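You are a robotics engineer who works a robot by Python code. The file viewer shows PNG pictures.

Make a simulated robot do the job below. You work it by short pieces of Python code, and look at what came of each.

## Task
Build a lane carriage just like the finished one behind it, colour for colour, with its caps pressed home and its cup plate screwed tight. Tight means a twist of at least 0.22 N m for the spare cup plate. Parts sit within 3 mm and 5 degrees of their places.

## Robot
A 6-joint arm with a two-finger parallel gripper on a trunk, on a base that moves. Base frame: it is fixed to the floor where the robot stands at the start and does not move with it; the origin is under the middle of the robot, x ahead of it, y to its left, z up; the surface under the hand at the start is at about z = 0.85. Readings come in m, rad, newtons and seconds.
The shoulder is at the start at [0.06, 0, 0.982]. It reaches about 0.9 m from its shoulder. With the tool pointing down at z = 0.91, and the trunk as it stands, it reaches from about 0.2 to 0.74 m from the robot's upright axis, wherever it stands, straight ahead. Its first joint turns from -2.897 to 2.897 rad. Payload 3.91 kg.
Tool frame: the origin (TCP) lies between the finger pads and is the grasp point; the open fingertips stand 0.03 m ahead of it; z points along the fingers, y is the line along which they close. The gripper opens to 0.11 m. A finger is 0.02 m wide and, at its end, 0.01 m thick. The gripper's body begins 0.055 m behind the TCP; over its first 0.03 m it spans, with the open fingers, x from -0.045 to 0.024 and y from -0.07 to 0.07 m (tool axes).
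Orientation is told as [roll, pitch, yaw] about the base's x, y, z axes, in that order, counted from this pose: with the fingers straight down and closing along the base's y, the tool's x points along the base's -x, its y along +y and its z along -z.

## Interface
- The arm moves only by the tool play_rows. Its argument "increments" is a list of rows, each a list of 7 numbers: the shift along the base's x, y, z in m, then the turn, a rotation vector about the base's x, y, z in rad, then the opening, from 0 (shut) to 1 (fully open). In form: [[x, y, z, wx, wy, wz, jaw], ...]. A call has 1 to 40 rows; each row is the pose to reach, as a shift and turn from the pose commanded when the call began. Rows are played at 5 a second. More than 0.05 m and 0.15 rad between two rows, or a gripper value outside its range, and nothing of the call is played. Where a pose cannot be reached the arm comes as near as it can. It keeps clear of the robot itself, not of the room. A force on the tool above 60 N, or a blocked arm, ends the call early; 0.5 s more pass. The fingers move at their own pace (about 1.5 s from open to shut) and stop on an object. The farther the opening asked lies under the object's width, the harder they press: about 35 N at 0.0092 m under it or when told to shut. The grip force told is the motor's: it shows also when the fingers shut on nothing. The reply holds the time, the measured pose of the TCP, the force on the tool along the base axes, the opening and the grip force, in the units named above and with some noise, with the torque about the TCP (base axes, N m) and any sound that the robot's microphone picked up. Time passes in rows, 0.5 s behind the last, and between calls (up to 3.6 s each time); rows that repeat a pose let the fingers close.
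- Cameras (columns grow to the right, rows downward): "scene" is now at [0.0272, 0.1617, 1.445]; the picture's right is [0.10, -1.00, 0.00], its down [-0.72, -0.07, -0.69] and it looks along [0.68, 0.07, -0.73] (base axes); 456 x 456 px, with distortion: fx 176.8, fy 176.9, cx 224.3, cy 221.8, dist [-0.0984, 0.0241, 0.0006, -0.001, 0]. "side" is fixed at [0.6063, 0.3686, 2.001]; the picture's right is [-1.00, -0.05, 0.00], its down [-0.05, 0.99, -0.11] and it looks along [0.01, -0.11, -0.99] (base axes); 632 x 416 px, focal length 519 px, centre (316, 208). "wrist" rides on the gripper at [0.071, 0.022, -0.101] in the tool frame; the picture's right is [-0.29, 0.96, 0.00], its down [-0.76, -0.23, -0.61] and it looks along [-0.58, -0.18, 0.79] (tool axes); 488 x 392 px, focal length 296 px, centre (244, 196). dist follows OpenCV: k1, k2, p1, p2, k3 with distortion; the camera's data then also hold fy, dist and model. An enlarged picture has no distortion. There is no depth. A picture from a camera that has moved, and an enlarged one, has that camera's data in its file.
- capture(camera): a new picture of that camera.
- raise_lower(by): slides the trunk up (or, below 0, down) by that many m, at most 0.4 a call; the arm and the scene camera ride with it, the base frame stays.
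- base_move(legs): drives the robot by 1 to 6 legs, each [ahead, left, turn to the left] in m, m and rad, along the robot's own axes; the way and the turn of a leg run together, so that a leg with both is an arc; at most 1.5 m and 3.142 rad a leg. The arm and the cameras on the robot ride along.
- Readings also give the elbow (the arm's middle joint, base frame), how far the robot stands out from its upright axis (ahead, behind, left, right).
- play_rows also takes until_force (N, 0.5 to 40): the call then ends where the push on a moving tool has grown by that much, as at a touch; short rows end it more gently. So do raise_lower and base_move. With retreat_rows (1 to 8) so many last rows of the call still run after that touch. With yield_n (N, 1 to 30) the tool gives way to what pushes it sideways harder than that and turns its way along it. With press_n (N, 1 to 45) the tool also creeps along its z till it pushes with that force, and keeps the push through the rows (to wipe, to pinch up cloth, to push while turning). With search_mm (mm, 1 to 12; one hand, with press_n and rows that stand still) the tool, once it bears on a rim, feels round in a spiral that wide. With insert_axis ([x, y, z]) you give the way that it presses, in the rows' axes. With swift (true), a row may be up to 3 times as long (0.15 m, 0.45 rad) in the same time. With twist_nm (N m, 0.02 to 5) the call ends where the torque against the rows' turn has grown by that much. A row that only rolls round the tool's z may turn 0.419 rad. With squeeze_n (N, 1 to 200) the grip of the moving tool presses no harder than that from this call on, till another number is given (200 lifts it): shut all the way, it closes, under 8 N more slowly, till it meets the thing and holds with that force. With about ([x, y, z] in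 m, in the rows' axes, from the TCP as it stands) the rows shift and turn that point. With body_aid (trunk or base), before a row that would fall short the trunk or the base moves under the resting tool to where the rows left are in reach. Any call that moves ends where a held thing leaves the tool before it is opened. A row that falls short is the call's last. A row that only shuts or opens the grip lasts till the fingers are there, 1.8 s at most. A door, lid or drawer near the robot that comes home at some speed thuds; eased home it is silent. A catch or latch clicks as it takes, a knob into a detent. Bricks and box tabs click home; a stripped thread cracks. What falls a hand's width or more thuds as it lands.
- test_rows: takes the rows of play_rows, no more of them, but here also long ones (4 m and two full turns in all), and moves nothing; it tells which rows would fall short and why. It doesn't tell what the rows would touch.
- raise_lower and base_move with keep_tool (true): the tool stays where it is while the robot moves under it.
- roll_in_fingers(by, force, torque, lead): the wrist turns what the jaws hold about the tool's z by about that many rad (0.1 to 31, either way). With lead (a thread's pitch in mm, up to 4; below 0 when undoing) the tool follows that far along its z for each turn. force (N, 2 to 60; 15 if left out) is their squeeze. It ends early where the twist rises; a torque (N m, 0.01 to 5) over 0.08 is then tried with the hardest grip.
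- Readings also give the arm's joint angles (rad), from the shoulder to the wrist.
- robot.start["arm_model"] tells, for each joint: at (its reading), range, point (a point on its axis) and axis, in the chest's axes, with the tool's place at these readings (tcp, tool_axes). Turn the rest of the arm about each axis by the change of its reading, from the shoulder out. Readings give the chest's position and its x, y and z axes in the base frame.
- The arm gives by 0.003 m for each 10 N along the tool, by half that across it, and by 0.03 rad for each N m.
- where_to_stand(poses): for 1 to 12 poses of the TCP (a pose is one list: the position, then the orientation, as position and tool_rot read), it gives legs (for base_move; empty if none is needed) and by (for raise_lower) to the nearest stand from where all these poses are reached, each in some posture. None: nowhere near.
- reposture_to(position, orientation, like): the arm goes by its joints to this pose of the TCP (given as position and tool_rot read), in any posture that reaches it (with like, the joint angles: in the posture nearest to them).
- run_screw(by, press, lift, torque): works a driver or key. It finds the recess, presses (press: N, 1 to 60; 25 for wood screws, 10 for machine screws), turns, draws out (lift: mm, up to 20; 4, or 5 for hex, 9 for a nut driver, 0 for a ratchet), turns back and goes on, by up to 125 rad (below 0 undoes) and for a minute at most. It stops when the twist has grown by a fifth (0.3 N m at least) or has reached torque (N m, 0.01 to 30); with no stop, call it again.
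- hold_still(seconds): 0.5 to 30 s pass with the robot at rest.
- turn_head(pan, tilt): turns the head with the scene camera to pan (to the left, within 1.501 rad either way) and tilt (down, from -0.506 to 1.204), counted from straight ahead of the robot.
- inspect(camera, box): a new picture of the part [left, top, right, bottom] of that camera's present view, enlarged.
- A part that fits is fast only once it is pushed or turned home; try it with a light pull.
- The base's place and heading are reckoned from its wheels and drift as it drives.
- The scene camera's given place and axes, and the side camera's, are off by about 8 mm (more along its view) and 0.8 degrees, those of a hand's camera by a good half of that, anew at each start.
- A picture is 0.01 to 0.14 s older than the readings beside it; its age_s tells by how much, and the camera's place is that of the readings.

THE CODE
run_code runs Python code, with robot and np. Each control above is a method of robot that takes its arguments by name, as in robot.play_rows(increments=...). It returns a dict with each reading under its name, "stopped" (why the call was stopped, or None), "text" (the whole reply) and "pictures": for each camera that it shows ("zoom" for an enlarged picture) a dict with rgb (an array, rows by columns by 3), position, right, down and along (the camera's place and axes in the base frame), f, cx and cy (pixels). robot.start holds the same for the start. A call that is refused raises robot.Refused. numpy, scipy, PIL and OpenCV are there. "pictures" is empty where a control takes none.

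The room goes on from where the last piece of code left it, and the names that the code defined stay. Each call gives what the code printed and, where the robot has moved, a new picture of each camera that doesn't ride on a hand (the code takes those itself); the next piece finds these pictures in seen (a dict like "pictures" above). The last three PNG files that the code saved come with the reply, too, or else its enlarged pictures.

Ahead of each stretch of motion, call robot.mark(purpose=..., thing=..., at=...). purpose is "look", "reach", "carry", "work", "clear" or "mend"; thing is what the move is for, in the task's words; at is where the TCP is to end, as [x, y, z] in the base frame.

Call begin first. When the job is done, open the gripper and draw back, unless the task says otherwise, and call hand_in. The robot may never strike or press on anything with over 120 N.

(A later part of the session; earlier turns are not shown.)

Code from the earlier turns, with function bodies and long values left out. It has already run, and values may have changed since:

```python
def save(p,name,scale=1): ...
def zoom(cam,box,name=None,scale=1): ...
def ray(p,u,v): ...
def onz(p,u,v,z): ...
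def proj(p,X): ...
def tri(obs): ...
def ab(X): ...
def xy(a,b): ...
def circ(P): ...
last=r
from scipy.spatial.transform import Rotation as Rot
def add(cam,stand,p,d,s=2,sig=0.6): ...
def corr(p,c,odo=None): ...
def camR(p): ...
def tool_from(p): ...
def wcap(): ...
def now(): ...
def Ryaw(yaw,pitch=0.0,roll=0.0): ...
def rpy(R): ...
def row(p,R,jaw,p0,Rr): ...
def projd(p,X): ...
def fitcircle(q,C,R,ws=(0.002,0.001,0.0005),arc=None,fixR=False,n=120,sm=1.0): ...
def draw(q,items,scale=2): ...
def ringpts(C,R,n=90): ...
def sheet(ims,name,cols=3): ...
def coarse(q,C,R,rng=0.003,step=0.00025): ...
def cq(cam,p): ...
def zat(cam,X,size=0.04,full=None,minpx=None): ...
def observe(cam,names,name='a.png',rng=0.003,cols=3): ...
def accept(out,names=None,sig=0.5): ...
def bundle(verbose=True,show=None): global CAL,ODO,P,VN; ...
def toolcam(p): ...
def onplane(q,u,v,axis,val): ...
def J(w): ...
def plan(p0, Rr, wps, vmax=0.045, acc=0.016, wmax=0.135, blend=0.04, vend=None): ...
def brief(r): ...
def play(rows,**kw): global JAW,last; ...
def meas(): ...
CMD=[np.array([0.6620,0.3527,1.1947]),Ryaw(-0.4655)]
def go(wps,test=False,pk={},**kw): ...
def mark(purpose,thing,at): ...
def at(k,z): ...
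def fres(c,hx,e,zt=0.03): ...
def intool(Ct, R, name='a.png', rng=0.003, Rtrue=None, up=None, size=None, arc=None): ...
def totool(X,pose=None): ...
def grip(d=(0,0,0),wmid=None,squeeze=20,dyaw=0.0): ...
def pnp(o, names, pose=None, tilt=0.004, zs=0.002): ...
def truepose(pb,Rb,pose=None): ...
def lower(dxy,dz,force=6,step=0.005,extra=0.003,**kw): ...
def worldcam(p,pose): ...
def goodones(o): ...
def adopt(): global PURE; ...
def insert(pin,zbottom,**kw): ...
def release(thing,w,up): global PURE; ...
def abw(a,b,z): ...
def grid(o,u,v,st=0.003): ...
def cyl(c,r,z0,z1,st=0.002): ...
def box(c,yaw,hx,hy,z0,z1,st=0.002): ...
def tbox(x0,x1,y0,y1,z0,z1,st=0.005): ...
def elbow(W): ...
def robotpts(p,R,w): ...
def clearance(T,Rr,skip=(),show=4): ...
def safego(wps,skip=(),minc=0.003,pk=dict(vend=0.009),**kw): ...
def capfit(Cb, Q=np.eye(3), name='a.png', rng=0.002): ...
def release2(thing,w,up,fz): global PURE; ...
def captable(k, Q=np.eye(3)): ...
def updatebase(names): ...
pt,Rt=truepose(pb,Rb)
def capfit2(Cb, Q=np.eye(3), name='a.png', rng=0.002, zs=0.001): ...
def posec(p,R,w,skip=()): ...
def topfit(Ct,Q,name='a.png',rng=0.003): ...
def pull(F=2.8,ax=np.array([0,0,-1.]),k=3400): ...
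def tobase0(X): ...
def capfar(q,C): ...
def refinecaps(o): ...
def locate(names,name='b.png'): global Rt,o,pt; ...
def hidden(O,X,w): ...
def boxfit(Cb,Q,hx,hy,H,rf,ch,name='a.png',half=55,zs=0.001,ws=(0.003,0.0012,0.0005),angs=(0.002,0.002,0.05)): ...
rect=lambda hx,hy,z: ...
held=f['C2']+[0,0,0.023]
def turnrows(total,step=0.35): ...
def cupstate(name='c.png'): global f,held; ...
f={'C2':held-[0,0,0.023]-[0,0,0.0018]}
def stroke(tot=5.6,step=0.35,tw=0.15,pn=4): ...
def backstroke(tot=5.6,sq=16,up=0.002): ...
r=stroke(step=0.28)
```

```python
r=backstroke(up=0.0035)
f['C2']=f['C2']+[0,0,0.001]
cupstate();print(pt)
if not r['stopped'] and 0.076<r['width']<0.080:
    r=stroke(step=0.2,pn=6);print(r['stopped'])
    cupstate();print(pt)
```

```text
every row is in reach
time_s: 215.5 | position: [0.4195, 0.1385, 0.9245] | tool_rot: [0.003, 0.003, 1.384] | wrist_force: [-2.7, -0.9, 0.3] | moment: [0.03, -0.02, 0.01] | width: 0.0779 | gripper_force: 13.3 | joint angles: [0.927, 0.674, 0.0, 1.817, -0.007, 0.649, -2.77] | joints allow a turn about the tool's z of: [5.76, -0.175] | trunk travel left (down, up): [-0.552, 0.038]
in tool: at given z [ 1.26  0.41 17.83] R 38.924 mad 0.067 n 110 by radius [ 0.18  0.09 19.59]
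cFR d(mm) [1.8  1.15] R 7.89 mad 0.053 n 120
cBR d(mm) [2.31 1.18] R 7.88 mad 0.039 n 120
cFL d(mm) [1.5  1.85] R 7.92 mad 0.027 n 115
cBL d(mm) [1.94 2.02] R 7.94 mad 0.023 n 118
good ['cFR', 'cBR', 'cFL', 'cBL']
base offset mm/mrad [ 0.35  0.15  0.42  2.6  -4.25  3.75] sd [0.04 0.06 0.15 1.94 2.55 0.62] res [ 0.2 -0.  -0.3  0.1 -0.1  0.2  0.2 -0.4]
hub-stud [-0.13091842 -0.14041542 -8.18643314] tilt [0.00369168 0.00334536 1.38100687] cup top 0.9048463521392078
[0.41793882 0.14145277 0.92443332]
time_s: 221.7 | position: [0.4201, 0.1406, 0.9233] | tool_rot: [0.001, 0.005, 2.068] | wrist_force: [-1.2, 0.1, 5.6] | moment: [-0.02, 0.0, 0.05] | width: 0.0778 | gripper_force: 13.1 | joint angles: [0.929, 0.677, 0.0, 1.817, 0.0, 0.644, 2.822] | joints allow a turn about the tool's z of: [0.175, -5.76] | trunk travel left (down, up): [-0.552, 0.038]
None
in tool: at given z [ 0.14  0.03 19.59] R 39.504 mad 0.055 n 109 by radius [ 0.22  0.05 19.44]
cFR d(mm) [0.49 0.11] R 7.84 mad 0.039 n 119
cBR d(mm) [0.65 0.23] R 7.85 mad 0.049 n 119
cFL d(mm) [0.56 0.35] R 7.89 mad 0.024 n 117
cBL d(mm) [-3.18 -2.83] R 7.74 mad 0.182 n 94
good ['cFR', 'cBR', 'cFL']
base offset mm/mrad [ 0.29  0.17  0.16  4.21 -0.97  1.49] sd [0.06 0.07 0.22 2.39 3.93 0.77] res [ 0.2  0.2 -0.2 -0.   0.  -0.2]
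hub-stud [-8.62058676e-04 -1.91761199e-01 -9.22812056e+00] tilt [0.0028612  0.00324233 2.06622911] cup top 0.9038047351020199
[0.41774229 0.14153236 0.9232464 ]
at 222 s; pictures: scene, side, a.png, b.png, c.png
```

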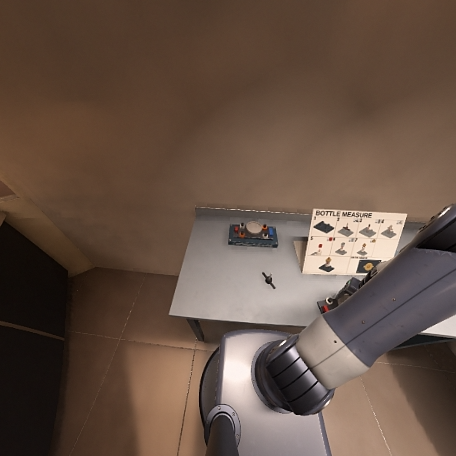

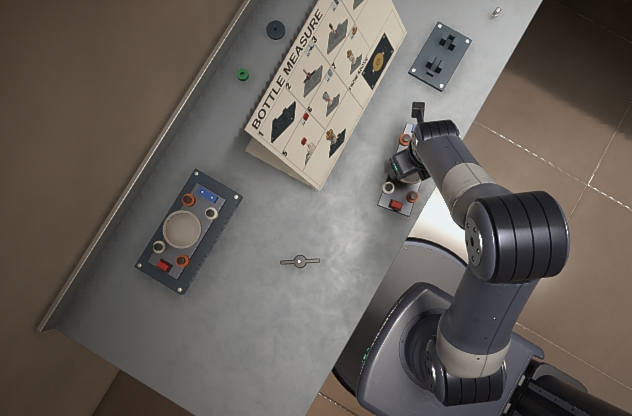

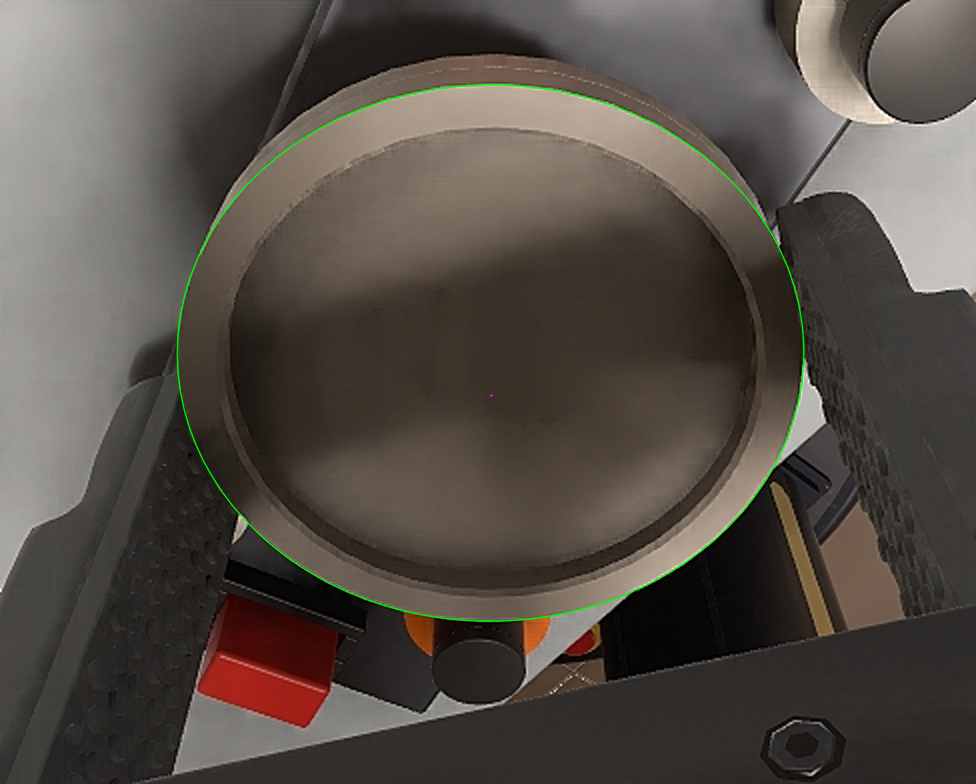

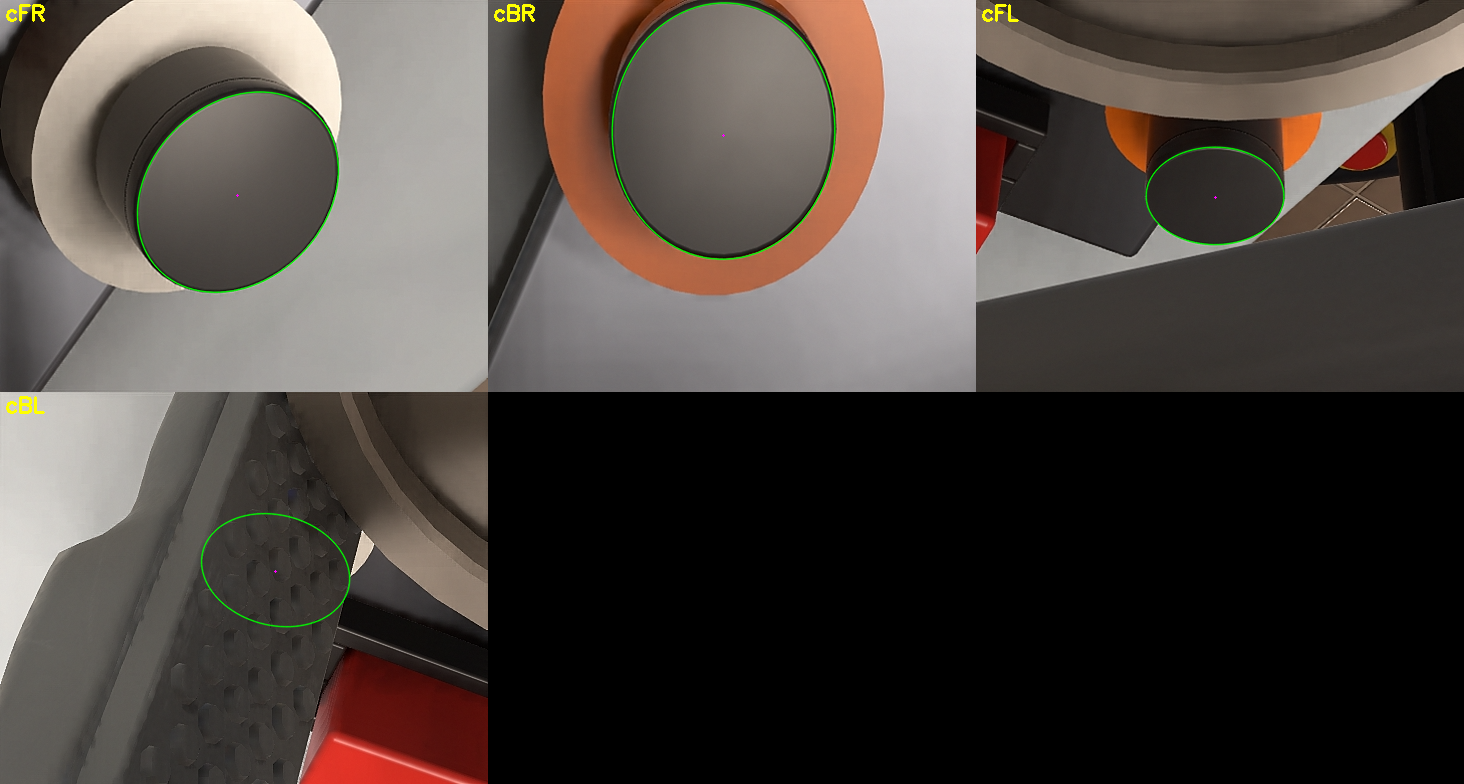

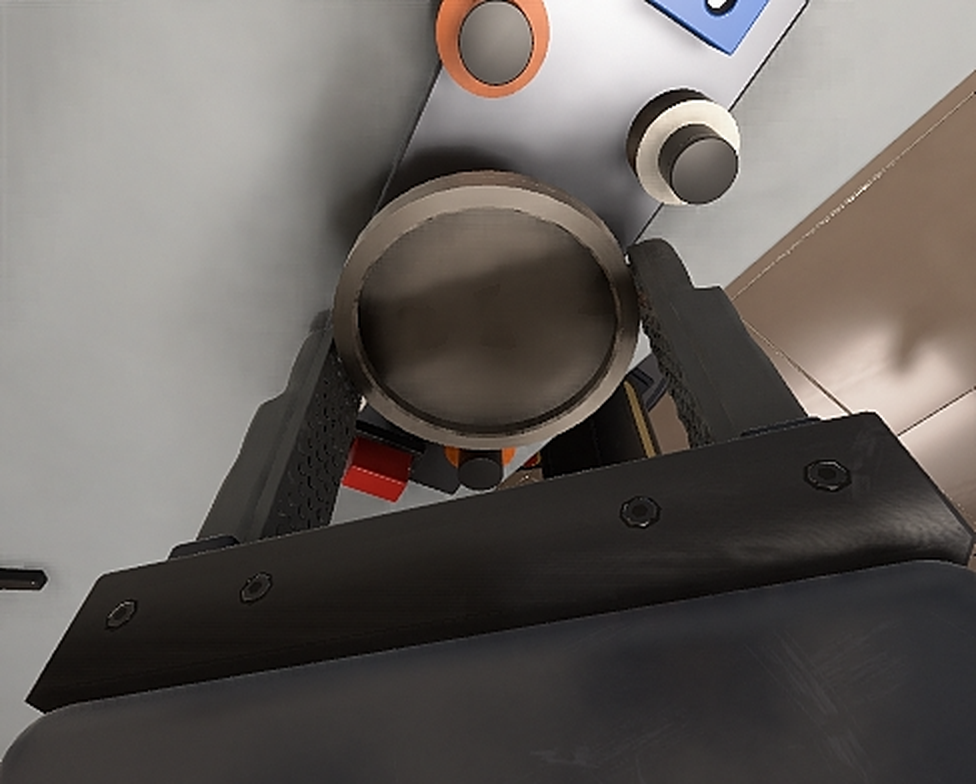

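```python
r=backstroke(up=0.003)
cupstate();print(pt)
if not r['stopped'] and 0.076<r['width']<0.080:
    r=stroke(step=0.15,pn=7);print(r['stopped']);print(r['text'])
    cupstate();print(pt)
```

```text
every row is in reach
time_s: 227.2 | position: [0.42, 0.1402, 0.9245] | tool_rot: [0.003, -0.001, 1.386] | wrist_force: [-0.6, 1.7, -0.5] | moment: [0.0, 0.01, -0.01] | width: 0.0776 | gripper_force: 16.8 | joint angles: [0.927, 0.675, 0.0, 1.817, -0.005, 0.651, -2.775] | joints allow a turn about the tool's z of: [5.76, -0.175] | trunk travel left (down, up): [-0.552, 0.038]
in tool: at given z [ 1.17  0.13 19.44] R 39.244 mad 0.057 n 111 by radius [ 0.74 -0.   20.16]
cFR d(mm) [ 2.02 -0.03] R 7.85 mad 0.051 n 120
cBR d(mm) [ 2.23 -0.1 ] R 7.85 mad 0.044 n 120
cFL d(mm) [1.86 0.04] R 7.88 mad 0.027 n 115
cBL d(mm) [2.05 0.17] R 7.90 mad 0.030 n 118
good ['cFR', 'cBR', 'cFL', 'cBL']
base offset mm/mrad [ 0.32 -0.5   0.32  0.83 -4.22  2.17] sd [0.05 0.05 0.15 1.92 2.85 0.64] res [ 0.1  0.  -0.2  0.  -0.2  0.4  0.3 -0.3]
hub-stud [-0.09051284 -0.01392464 -9.34220219] tilt [0.00399506 0.00159881 1.38342294] cup top 0.9036906555735121
[0.41799179 0.14206834 0.92384692]
time_s: 232.0 | position: [0.4197, 0.1399, 0.923] | tool_rot: [0.001, 0.004, -1.644] | wrist_force: [-1.3, 2.6, 0.8] | moment: [0.04, -0.02, -0.17] | width: 0.0776 | gripper_force: 17.1 | joint angles: [0.932, 0.681, 0.0, 1.81, 0.005, 0.653, 0.241] | joints allow a turn about the tool's z of: [2.793, -3.142] | trunk travel left (down, up): [-0.552, 0.038] | stopped in row 22: the torque grew by the amount asked; the commanded pose is now the measured one
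stopped in row 22: the torque grew by the amount asked; the commanded pose is now the measured one
time_s: 232.0
position: [0.4197, 0.1399, 0.923]
tool_rot: [0.001, 0.004, -1.644]
wrist_force: [-1.3, 2.6, 0.8]
moment: [0.04, -0.02, -0.17]
width: 0.0776
gripper_force: 17.1
joint angles: [0.932, 0.681, 0.0, 1.81, 0.005, 0.653, 0.241]
elbow: [0.3857, 0.3141, 1.4158]
joints allow a turn about the tool's z of: [2.793, -3.142]
trunk travel left (down, up): [-0.552, 0.038]
robot x, y, heading: [0.3003, 0.5427, -0.46]
stands out: [0.351, 0.296, 0.296, 0.369]
chest position: [0.299, 0.545, 1.1121]
chest axes: [[0.8937, -0.4487, -0.0002], [0.4487, 0.8937, 0.0002], [0.0001, -0.0003, 1.0]]
head pan, tilt: [0.096, 0.813]
stopped in row 22: the torque grew by the amount asked; the commanded pose is now the measured one
in tool: at given z [ 7.100e-01 -1.000e-02  2.016e+01] R 39.543 mad 0.062 n 112 by radius [ 0.87  0.04 19.89]
cFR d(mm) [1.86 0.22] R 7.88 mad 0.027 n 116
cBR d(mm) [1.95 0.2 ] R 7.89 mad 0.043 n 120
cFL d(mm) [1.64 0.37] R 7.82 mad 0.051 n 120
cBL d(mm) [1.82 0.48] R 7.99 mad 0.012 n 120
good ['cFR', 'cBR', 'cFL', 'cBL']
base offset mm/mrad [ 0.17 -0.53 -0.13 -5.03  3.67  0.53] sd [0.04 0.06 0.15 2.05 2.46 0.62] res [-0.1 -0.3  0.2  0.1 -0.3  0.1  0.2  0.2]
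hub-stud [ 0.1513903   0.18304994 -9.71737017] tilt [ 0.00329023  0.0052823  -1.64390661] cup top 0.9033152551662511
[0.41765098 0.14042525 0.92319529]
at 232 s; pictures: scene, side, a.png, b.png, c.png
```

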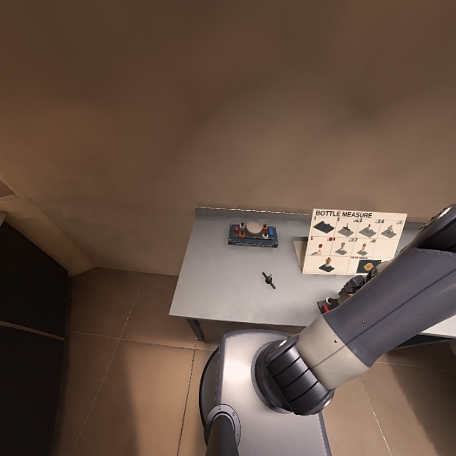

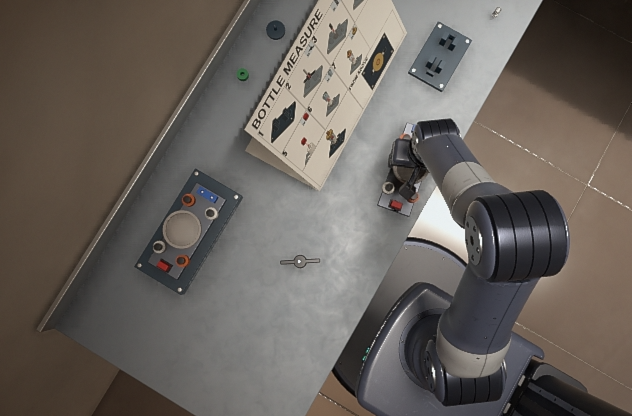

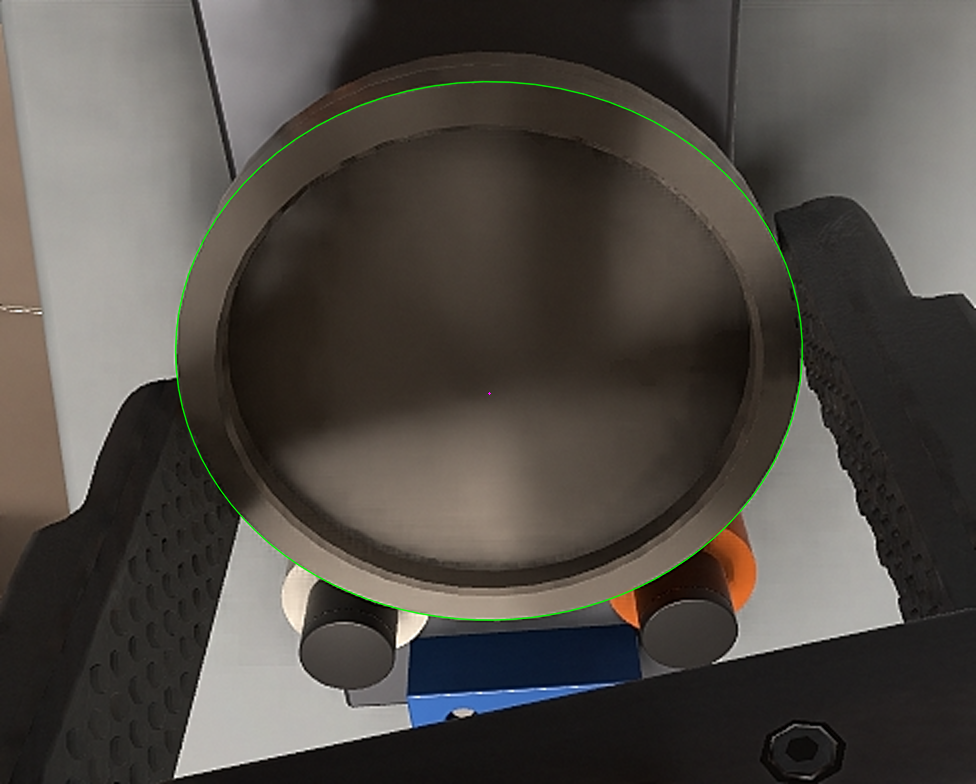

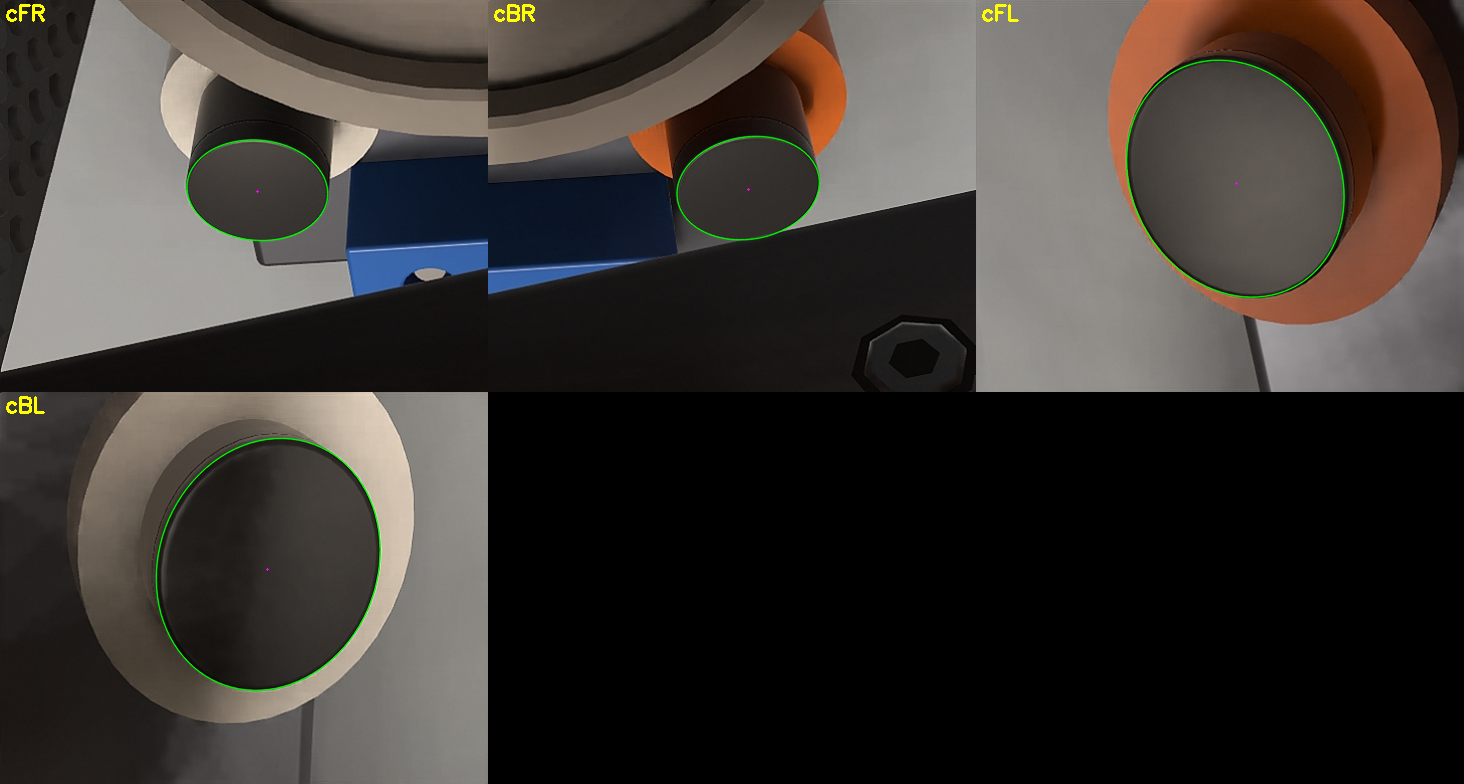

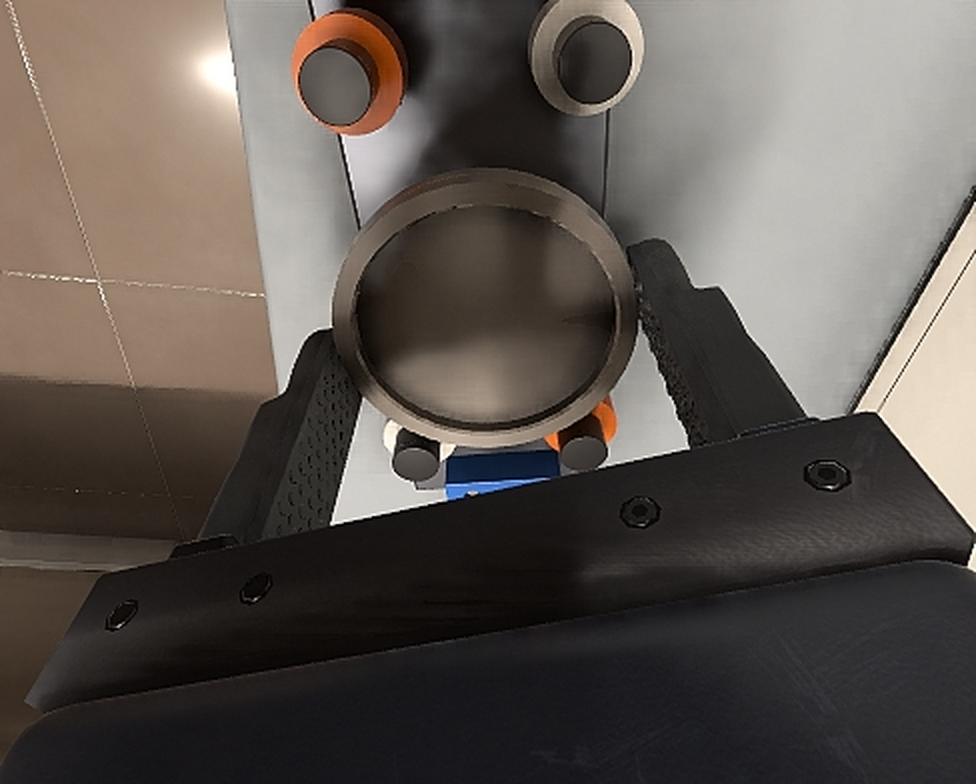

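```python
def tighten(tot,step=0.02,tw=0.4,pn=10,sq=20):
    ab_=CMD[1]@(held*[1,1,0])
    mark('work','cup plate',CMD[0])
    a=list(np.arange(step,tot+1e-6,step));a+=[a[-1]]*2
    rows=[[0,0,0,0,0,-x,0] for x in a]
    r=play(rows,press_n=pn,twist_nm=tw,about=[float(v) for v in ab_],squeeze_n=sq)
    c=CMD[0]+ab_;p,R=meas();Rn=Ryaw(rpy(R)[2]);CMD[0]=c-Rn@CMD[1].T@ab_;CMD[1]=Rn
    return r
r=tighten(0.06,tw=0.45);print(r['text'])
cupstate();print(pt)
print(robot.capture(camera='wrist')['text'])
```

```text
time_s: 233.9 | position: [0.4197, 0.1398, 0.923] | tool_rot: [0.001, 0.005, -1.695] | wrist_force: [-1.6, 2.1, 8.5] | mean force: [-0.82, 2.94, 10.76] | moment: [0.06, -0.02, 0.15] | width: 0.0775 | gripper_force: 20.8 | joint angles: [0.932, 0.682, 0.0, 1.808, 0.005, 0.656, 0.293] | joints allow a turn about the tool's z of: [2.618, -3.316] | trunk travel left (down, up): [-0.552, 0.038]
time_s: 233.9
position: [0.4197, 0.1398, 0.923]
tool_rot: [0.001, 0.005, -1.695]
wrist_force: [-1.6, 2.1, 8.5]
mean force: [-0.82, 2.94, 10.76]
moment: [0.06, -0.02, 0.15]
width: 0.0775
gripper_force: 20.8
joint angles: [0.932, 0.682, 0.0, 1.808, 0.005, 0.656, 0.293]
elbow: [0.3884, 0.3151, 1.4118]
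joints allow a turn about the tool's z of: [2.618, -3.316]
trunk travel left (down, up): [-0.552, 0.038]
robot x, y, heading: [0.3003, 0.5427, -0.46]
stands out: [0.351, 0.296, 0.296, 0.37]
chest position: [0.2983, 0.5471, 1.1119]
chest axes: [[0.8937, -0.4487, 0.0001], [0.4487, 0.8937, -0.0001], [0.0, 0.0001, 1.0]]
head pan, tilt: [0.096, 0.813]
in tool: at given z [ 0.87  0.04 19.89] R 39.469 mad 0.064 n 113 by radius [ 0.89  0.05 19.86]
cFR d(mm) [0.77 0.38] R 7.86 mad 0.029 n 117
cBR d(mm) [0.76 0.47] R 7.86 mad 0.035 n 114
cFL d(mm) [0.42 0.31] R 7.81 mad 0.049 n 120
cBL d(mm) [0.49 0.49] R 7.97 mad 0.010 n 120
good ['cFR', 'cBR', 'cFL', 'cBL']
base offset mm/mrad [ 0.15 -0.53 -0.32 -6.52  4.11  1.71] sd [0.04 0.06 0.16 2.09 2.51 0.63] res [-0.2 -0.3  0.3  0.  -0.4  0.   0.2  0.3]
hub-stud [ 0.1768657   0.20730197 -9.65329204] tilt [ 0.00326032  0.00698388 -1.69664431] cup top 0.9033790955273114
[0.41760539 0.14037287 0.92322714]
taken
at 234 s; pictures: scene, side, a.png, b.png, c.png
```

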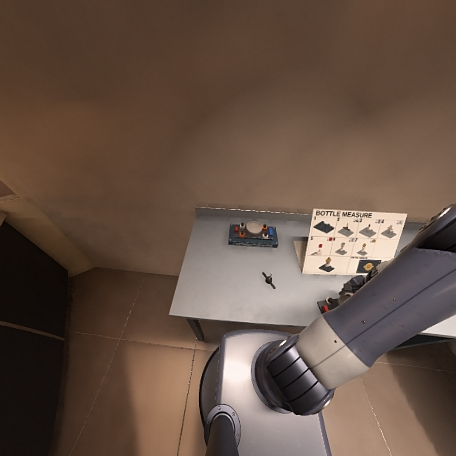

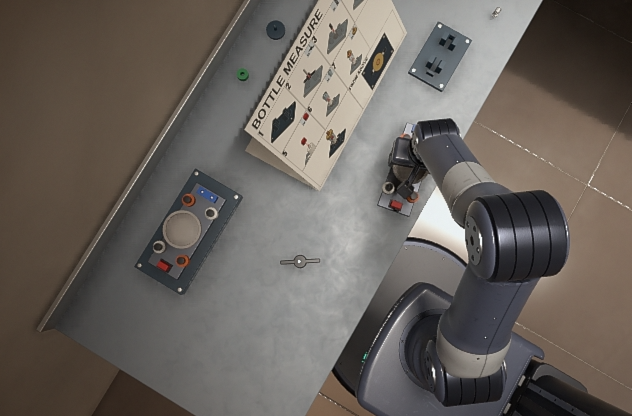

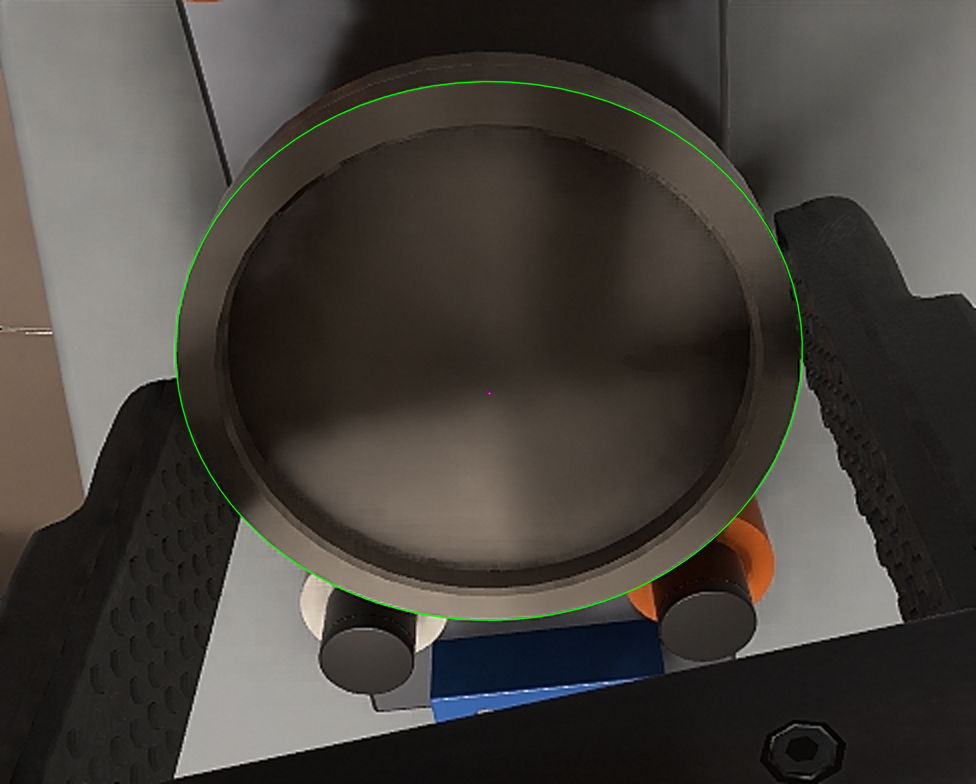

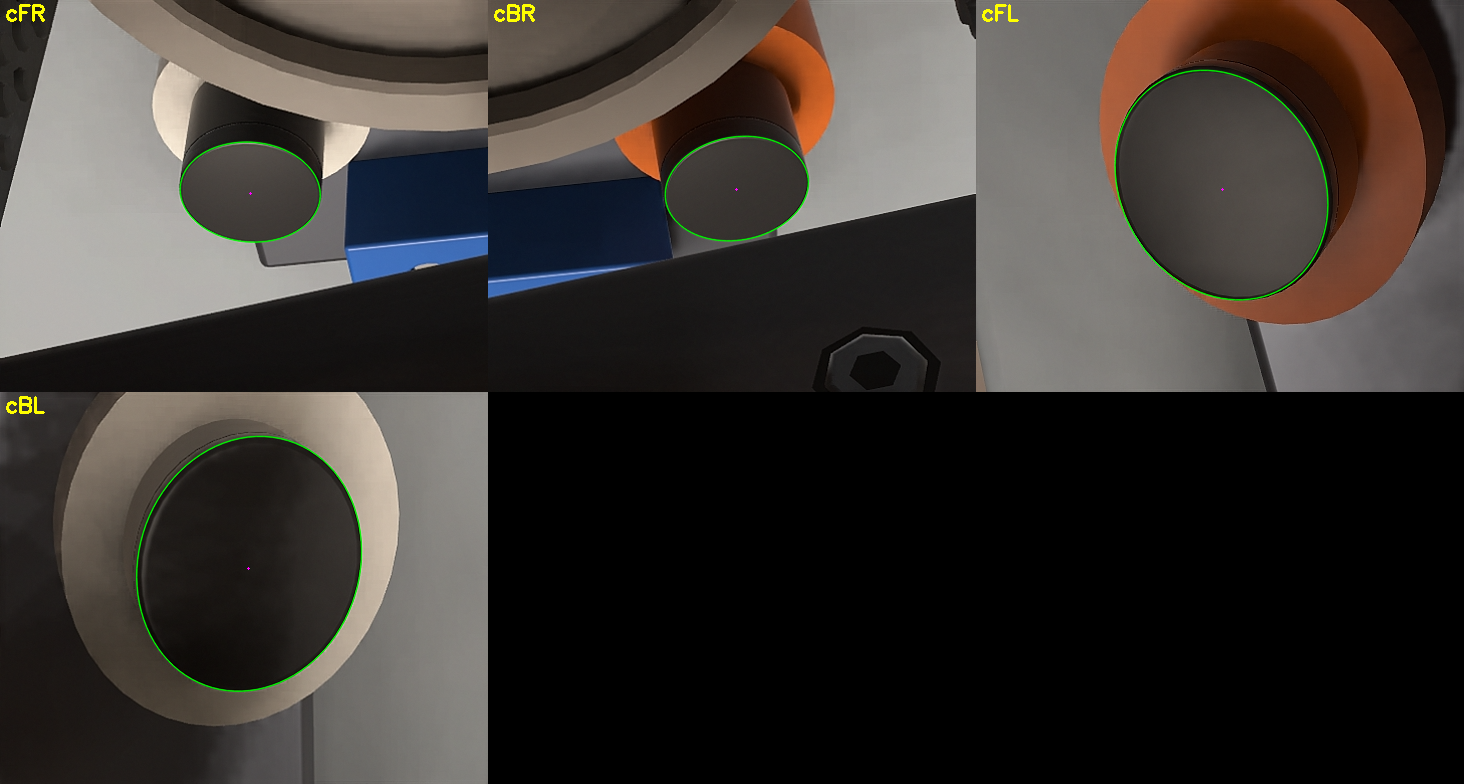

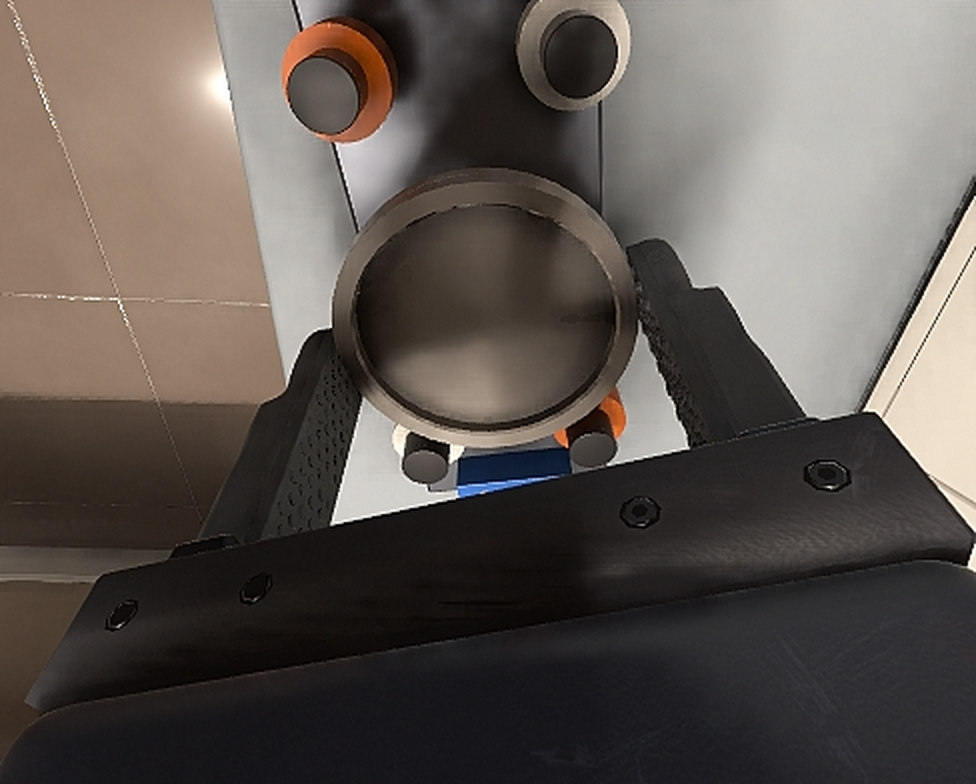

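```python
r=tighten(0.6,step=0.04,tw=0.17,pn=11);print(r['text'])
cupstate();print(pt)
```

```text
time_s: 235.0 | position: [0.4196, 0.1398, 0.923] | tool_rot: [0.003, 0.005, -1.764] | wrist_force: [0.6, 2.2, 0.9] | moment: [0.03, -0.04, -0.17] | width: 0.0775 | gripper_force: 20.8 | joint angles: [0.932, 0.681, 0.0, 1.808, 0.007, 0.656, 0.361] | joints allow a turn about the tool's z of: [2.618, -3.316] | trunk travel left (down, up): [-0.552, 0.038] | stopped in row 3: the torque grew by the amount asked; the commanded pose is now the measured one
time_s: 235.0
position: [0.4196, 0.1398, 0.923]
tool_rot: [0.003, 0.005, -1.764]
wrist_force: [0.6, 2.2, 0.9]
moment: [0.03, -0.04, -0.17]
width: 0.0775
gripper_force: 20.8
joint angles: [0.932, 0.681, 0.0, 1.808, 0.007, 0.656, 0.361]
elbow: [0.3867, 0.3175, 1.4151]
joints allow a turn about the tool's z of: [2.618, -3.316]
trunk travel left (down, up): [-0.552, 0.038]
robot x, y, heading: [0.3003, 0.5427, -0.46]
stands out: [0.351, 0.296, 0.296, 0.37]
chest position: [0.2984, 0.5467, 1.1117]
chest axes: [[0.8937, -0.4487, -0.0002], [0.4487, 0.8937, 0.0002], [0.0001, -0.0003, 1.0]]
head pan, tilt: [0.096, 0.813]
stopped in row 3: the torque grew by the amount asked; the commanded pose is now the measured one
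in tool: at given z [ 0.88  0.07 19.86] R 39.485 mad 0.069 n 112 by radius [ 0.93  0.08 19.77]
cFR d(mm) [ 0.39 -0.37] R 7.90 mad 0.026 n 116
cBR d(mm) [ 0.62 -0.41] R 7.89 mad 0.040 n 118
cFL d(mm) [0.41 0.02] R 7.83 mad 0.042 n 120
cBL d(mm) [0.64 0.05] R 8.00 mad 0.013 n 120
good ['cFR', 'cBR', 'cFL', 'cBL']
base offset mm/mrad [ 0.14 -0.52  0.04 -6.68  4.31  1.03] sd [0.05 0.06 0.16 2.09 2.54 0.64] res [-0.2 -0.4  0.3  0.  -0.4  0.   0.2  0.3]
hub-stud [ 0.23381398  0.23060669 -9.67675618] tilt [ 0.00293892  0.00738495 -1.76590601] cup top 0.903355588025997
[0.41755114 0.14037497 0.9231216 ]
at 235 s; pictures: scene, side, a.png, b.png, c.png
```

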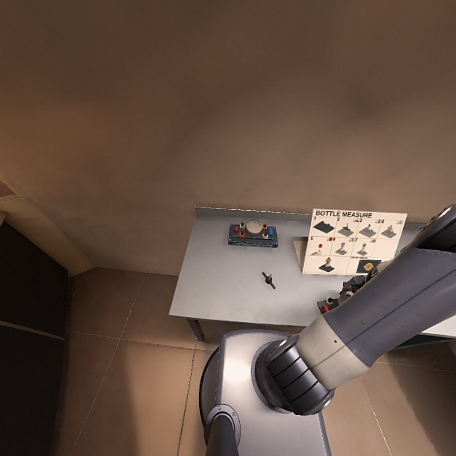

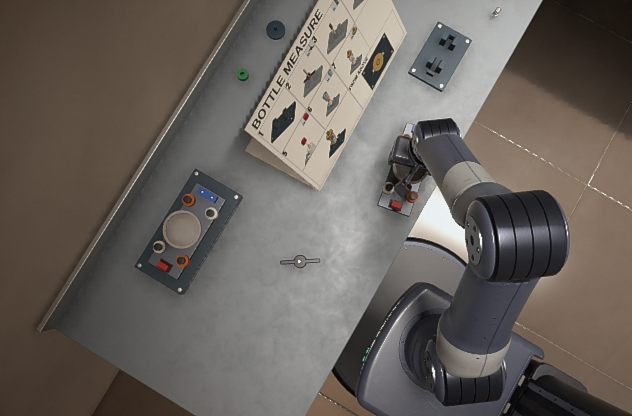

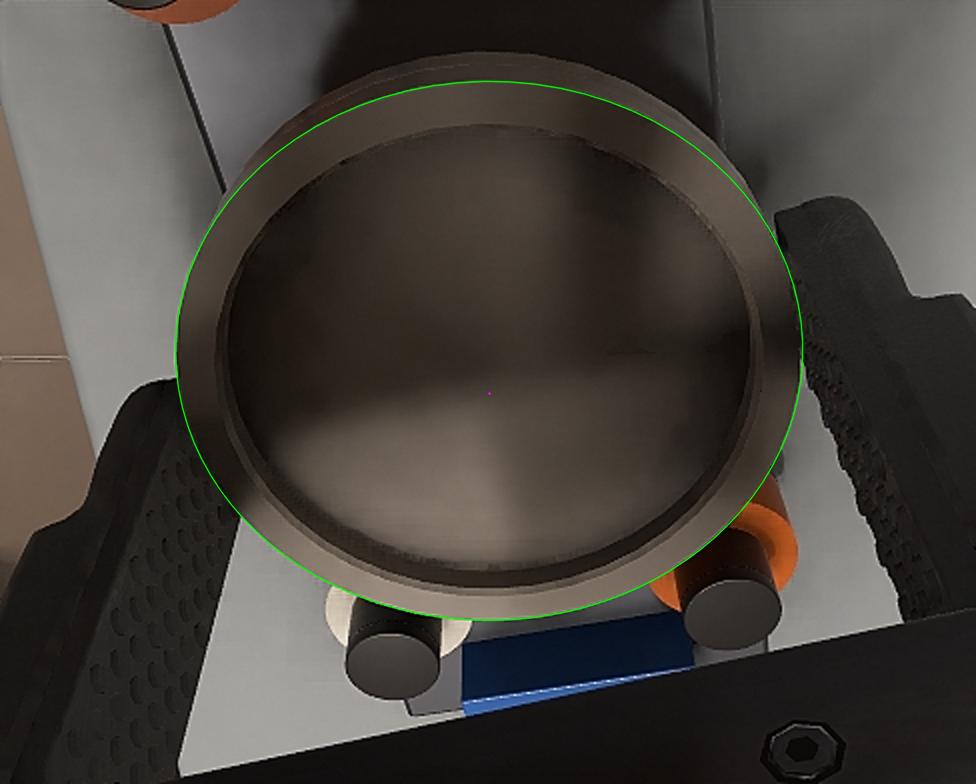

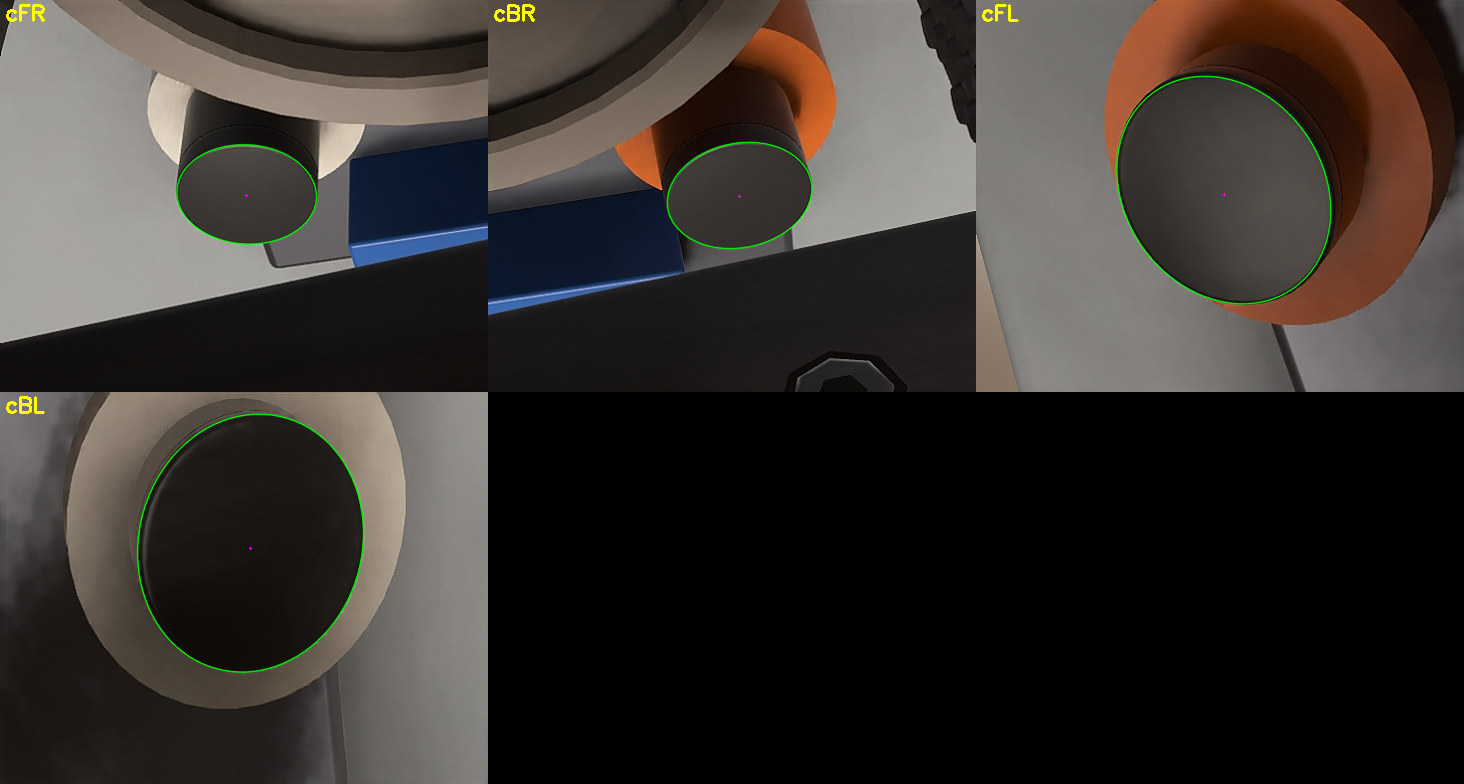

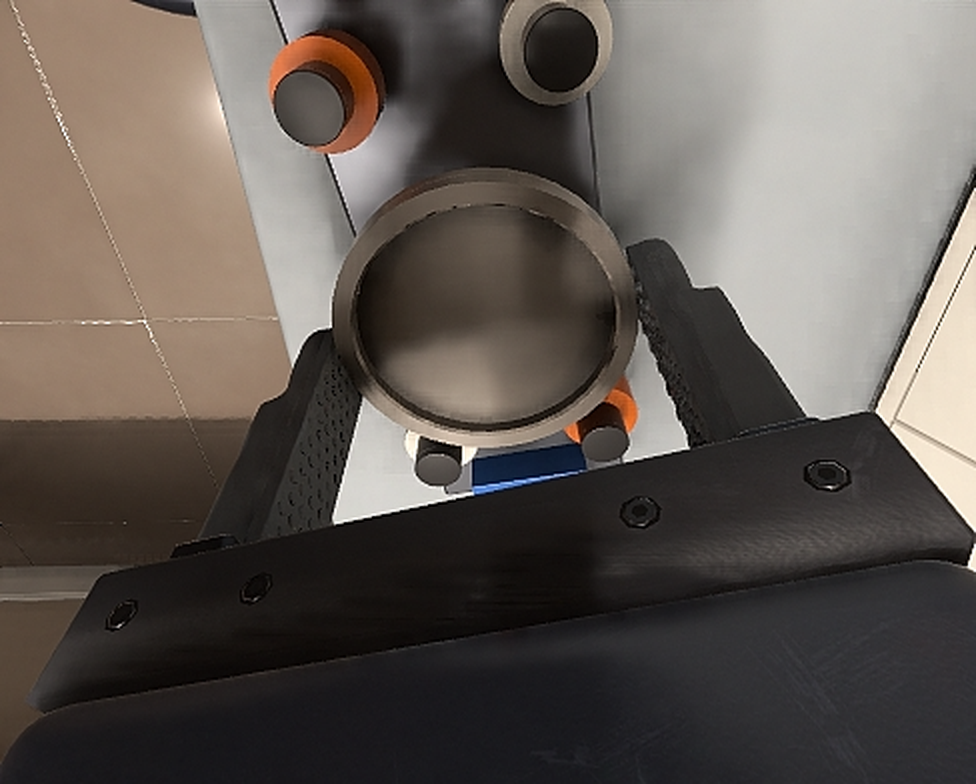

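```python
r=tighten(0.08,step=0.02,tw=0.62,pn=11);print(r['text'])
locate(['cFR','cBR','cFL','cBL'])
```

```text
time_s: 237.2 | position: [0.4196, 0.1398, 0.923] | tool_rot: [0.002, 0.007, -1.822] | wrist_force: [-1.6, 2.9, 9.0] | mean force: [-0.79, 2.59, 11.53] | moment: [0.08, 0.01, 0.28] | width: 0.0775 | gripper_force: 20.9 | joint angles: [0.932, 0.682, 0.0, 1.806, 0.009, 0.658, 0.419] | joints allow a turn about the tool's z of: [2.443, -3.316] | trunk travel left (down, up): [-0.552, 0.038]
time_s: 237.2
position: [0.4196, 0.1398, 0.923]
tool_rot: [0.002, 0.007, -1.822]
wrist_force: [-1.6, 2.9, 9.0]
mean force: [-0.79, 2.59, 11.53]
moment: [0.08, 0.01, 0.28]
width: 0.0775
gripper_force: 20.9
joint angles: [0.932, 0.682, 0.0, 1.806, 0.009, 0.658, 0.419]
elbow: [0.3862, 0.3174, 1.4124]
joints allow a turn about the tool's z of: [2.443, -3.316]
trunk travel left (down, up): [-0.552, 0.038]
robot x, y, heading: [0.3003, 0.5427, -0.46]
stands out: [0.35, 0.296, 0.296, 0.37]
chest position: [0.2983, 0.5471, 1.1118]
chest axes: [[0.8937, -0.4487, 0.0001], [0.4487, 0.8937, -0.0001], [0.0, 0.0001, 1.0]]
head pan, tilt: [0.096, 0.813]
cFR d(mm) [ 0.83 -0.23] R 7.92 mad 0.029 n 116
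cBR d(mm) [ 1.24 -0.21] R 7.90 mad 0.036 n 117
cFL d(mm) [0.71 0.5 ] R 7.86 mad 0.042 n 120
cBL d(mm) [1.18 0.55] R 8.02 mad 0.013 n 120
good ['cFR', 'cBR', 'cFL', 'cBL']
base offset mm/mrad [ 0.13 -0.51  0.11 -6.34  4.55  2.28] sd [0.05 0.05 0.15 2.08 2.57 0.64] res [-0.1 -0.4  0.2  0.1 -0.4  0.1  0.2  0.1]
at 237 s; pictures: scene, side, b.png
```

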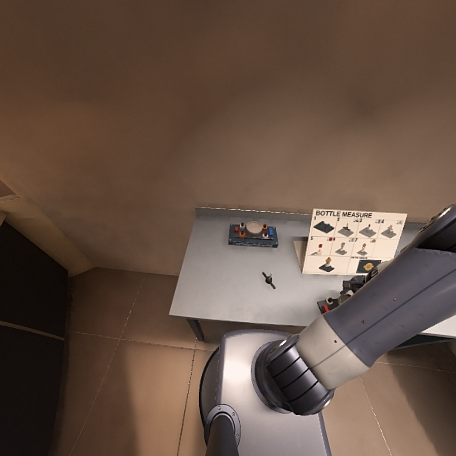

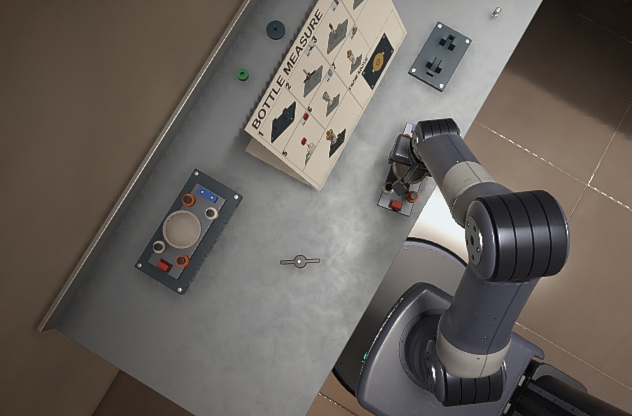

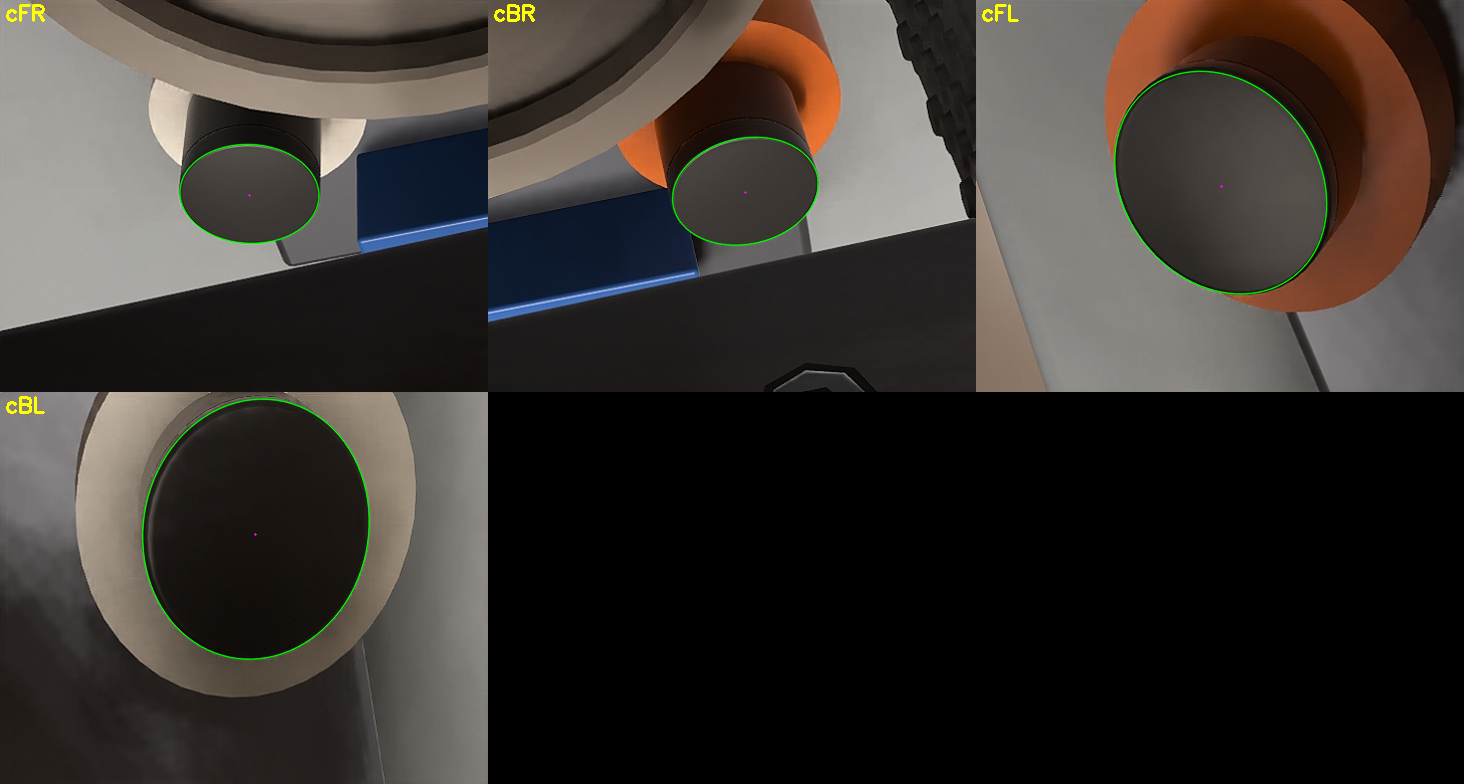

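```python
r=tighten(0.06,step=0.02,tw=0.62,pn=11);print(r['text'])
locate(['cFR','cBR','cFL','cBL'])
```

```text
time_s: 238.4 | position: [0.4195, 0.1398, 0.923] | tool_rot: [0.002, 0.007, -1.871] | wrist_force: [-0.4, 2.1, 12.8] | mean force: [-1.43, 2.68, 10.93] | moment: [0.07, 0.0, 0.48] | width: 0.0775 | gripper_force: 20.7 | joint angles: [0.934, 0.682, 0.0, 1.806, 0.009, 0.656, 0.466] | joints allow a turn about the tool's z of: [2.443, -3.491] | trunk travel left (down, up): [-0.552, 0.038]
time_s: 238.4
position: [0.4195, 0.1398, 0.923]
tool_rot: [0.002, 0.007, -1.871]
wrist_force: [-0.4, 2.1, 12.8]
mean force: [-1.43, 2.68, 10.93]
moment: [0.07, 0.0, 0.48]
width: 0.0775
gripper_force: 20.7
joint angles: [0.934, 0.682, 0.0, 1.806, 0.009, 0.656, 0.466]
elbow: [0.3862, 0.3174, 1.4124]
joints allow a turn about the tool's z of: [2.443, -3.491]
trunk travel left (down, up): [-0.552, 0.038]
robot x, y, heading: [0.3003, 0.5427, -0.46]
stands out: [0.349, 0.296, 0.296, 0.37]
chest position: [0.2982, 0.5472, 1.1119]
chest axes: [[0.8937, -0.4486, 0.0002], [0.4486, 0.8937, -0.0002], [-0.0001, 0.0002, 1.0]]
head pan, tilt: [0.096, 0.813]
cFR d(mm) [0.99 1.18] R 7.89 mad 0.029 n 118
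cBR d(mm) [1.22 1.3 ] R 7.86 mad 0.036 n 116
cFL d(mm) [0.77 1.49] R 7.84 mad 0.042 n 120
cBL d(mm) [1.05 1.58] R 7.99 mad 0.004 n 110
good ['cFR', 'cBR', 'cFL', 'cBL']
base offset mm/mrad [ 0.11 -0.48  0.04 -6.57  5.56  2.03] sd [0.05 0.05 0.16 2.11 2.64 0.65] res [-0.  -0.4  0.2  0.1 -0.4  0.   0.2  0.3]
at 238 s; pictures: scene, side, b.png
```

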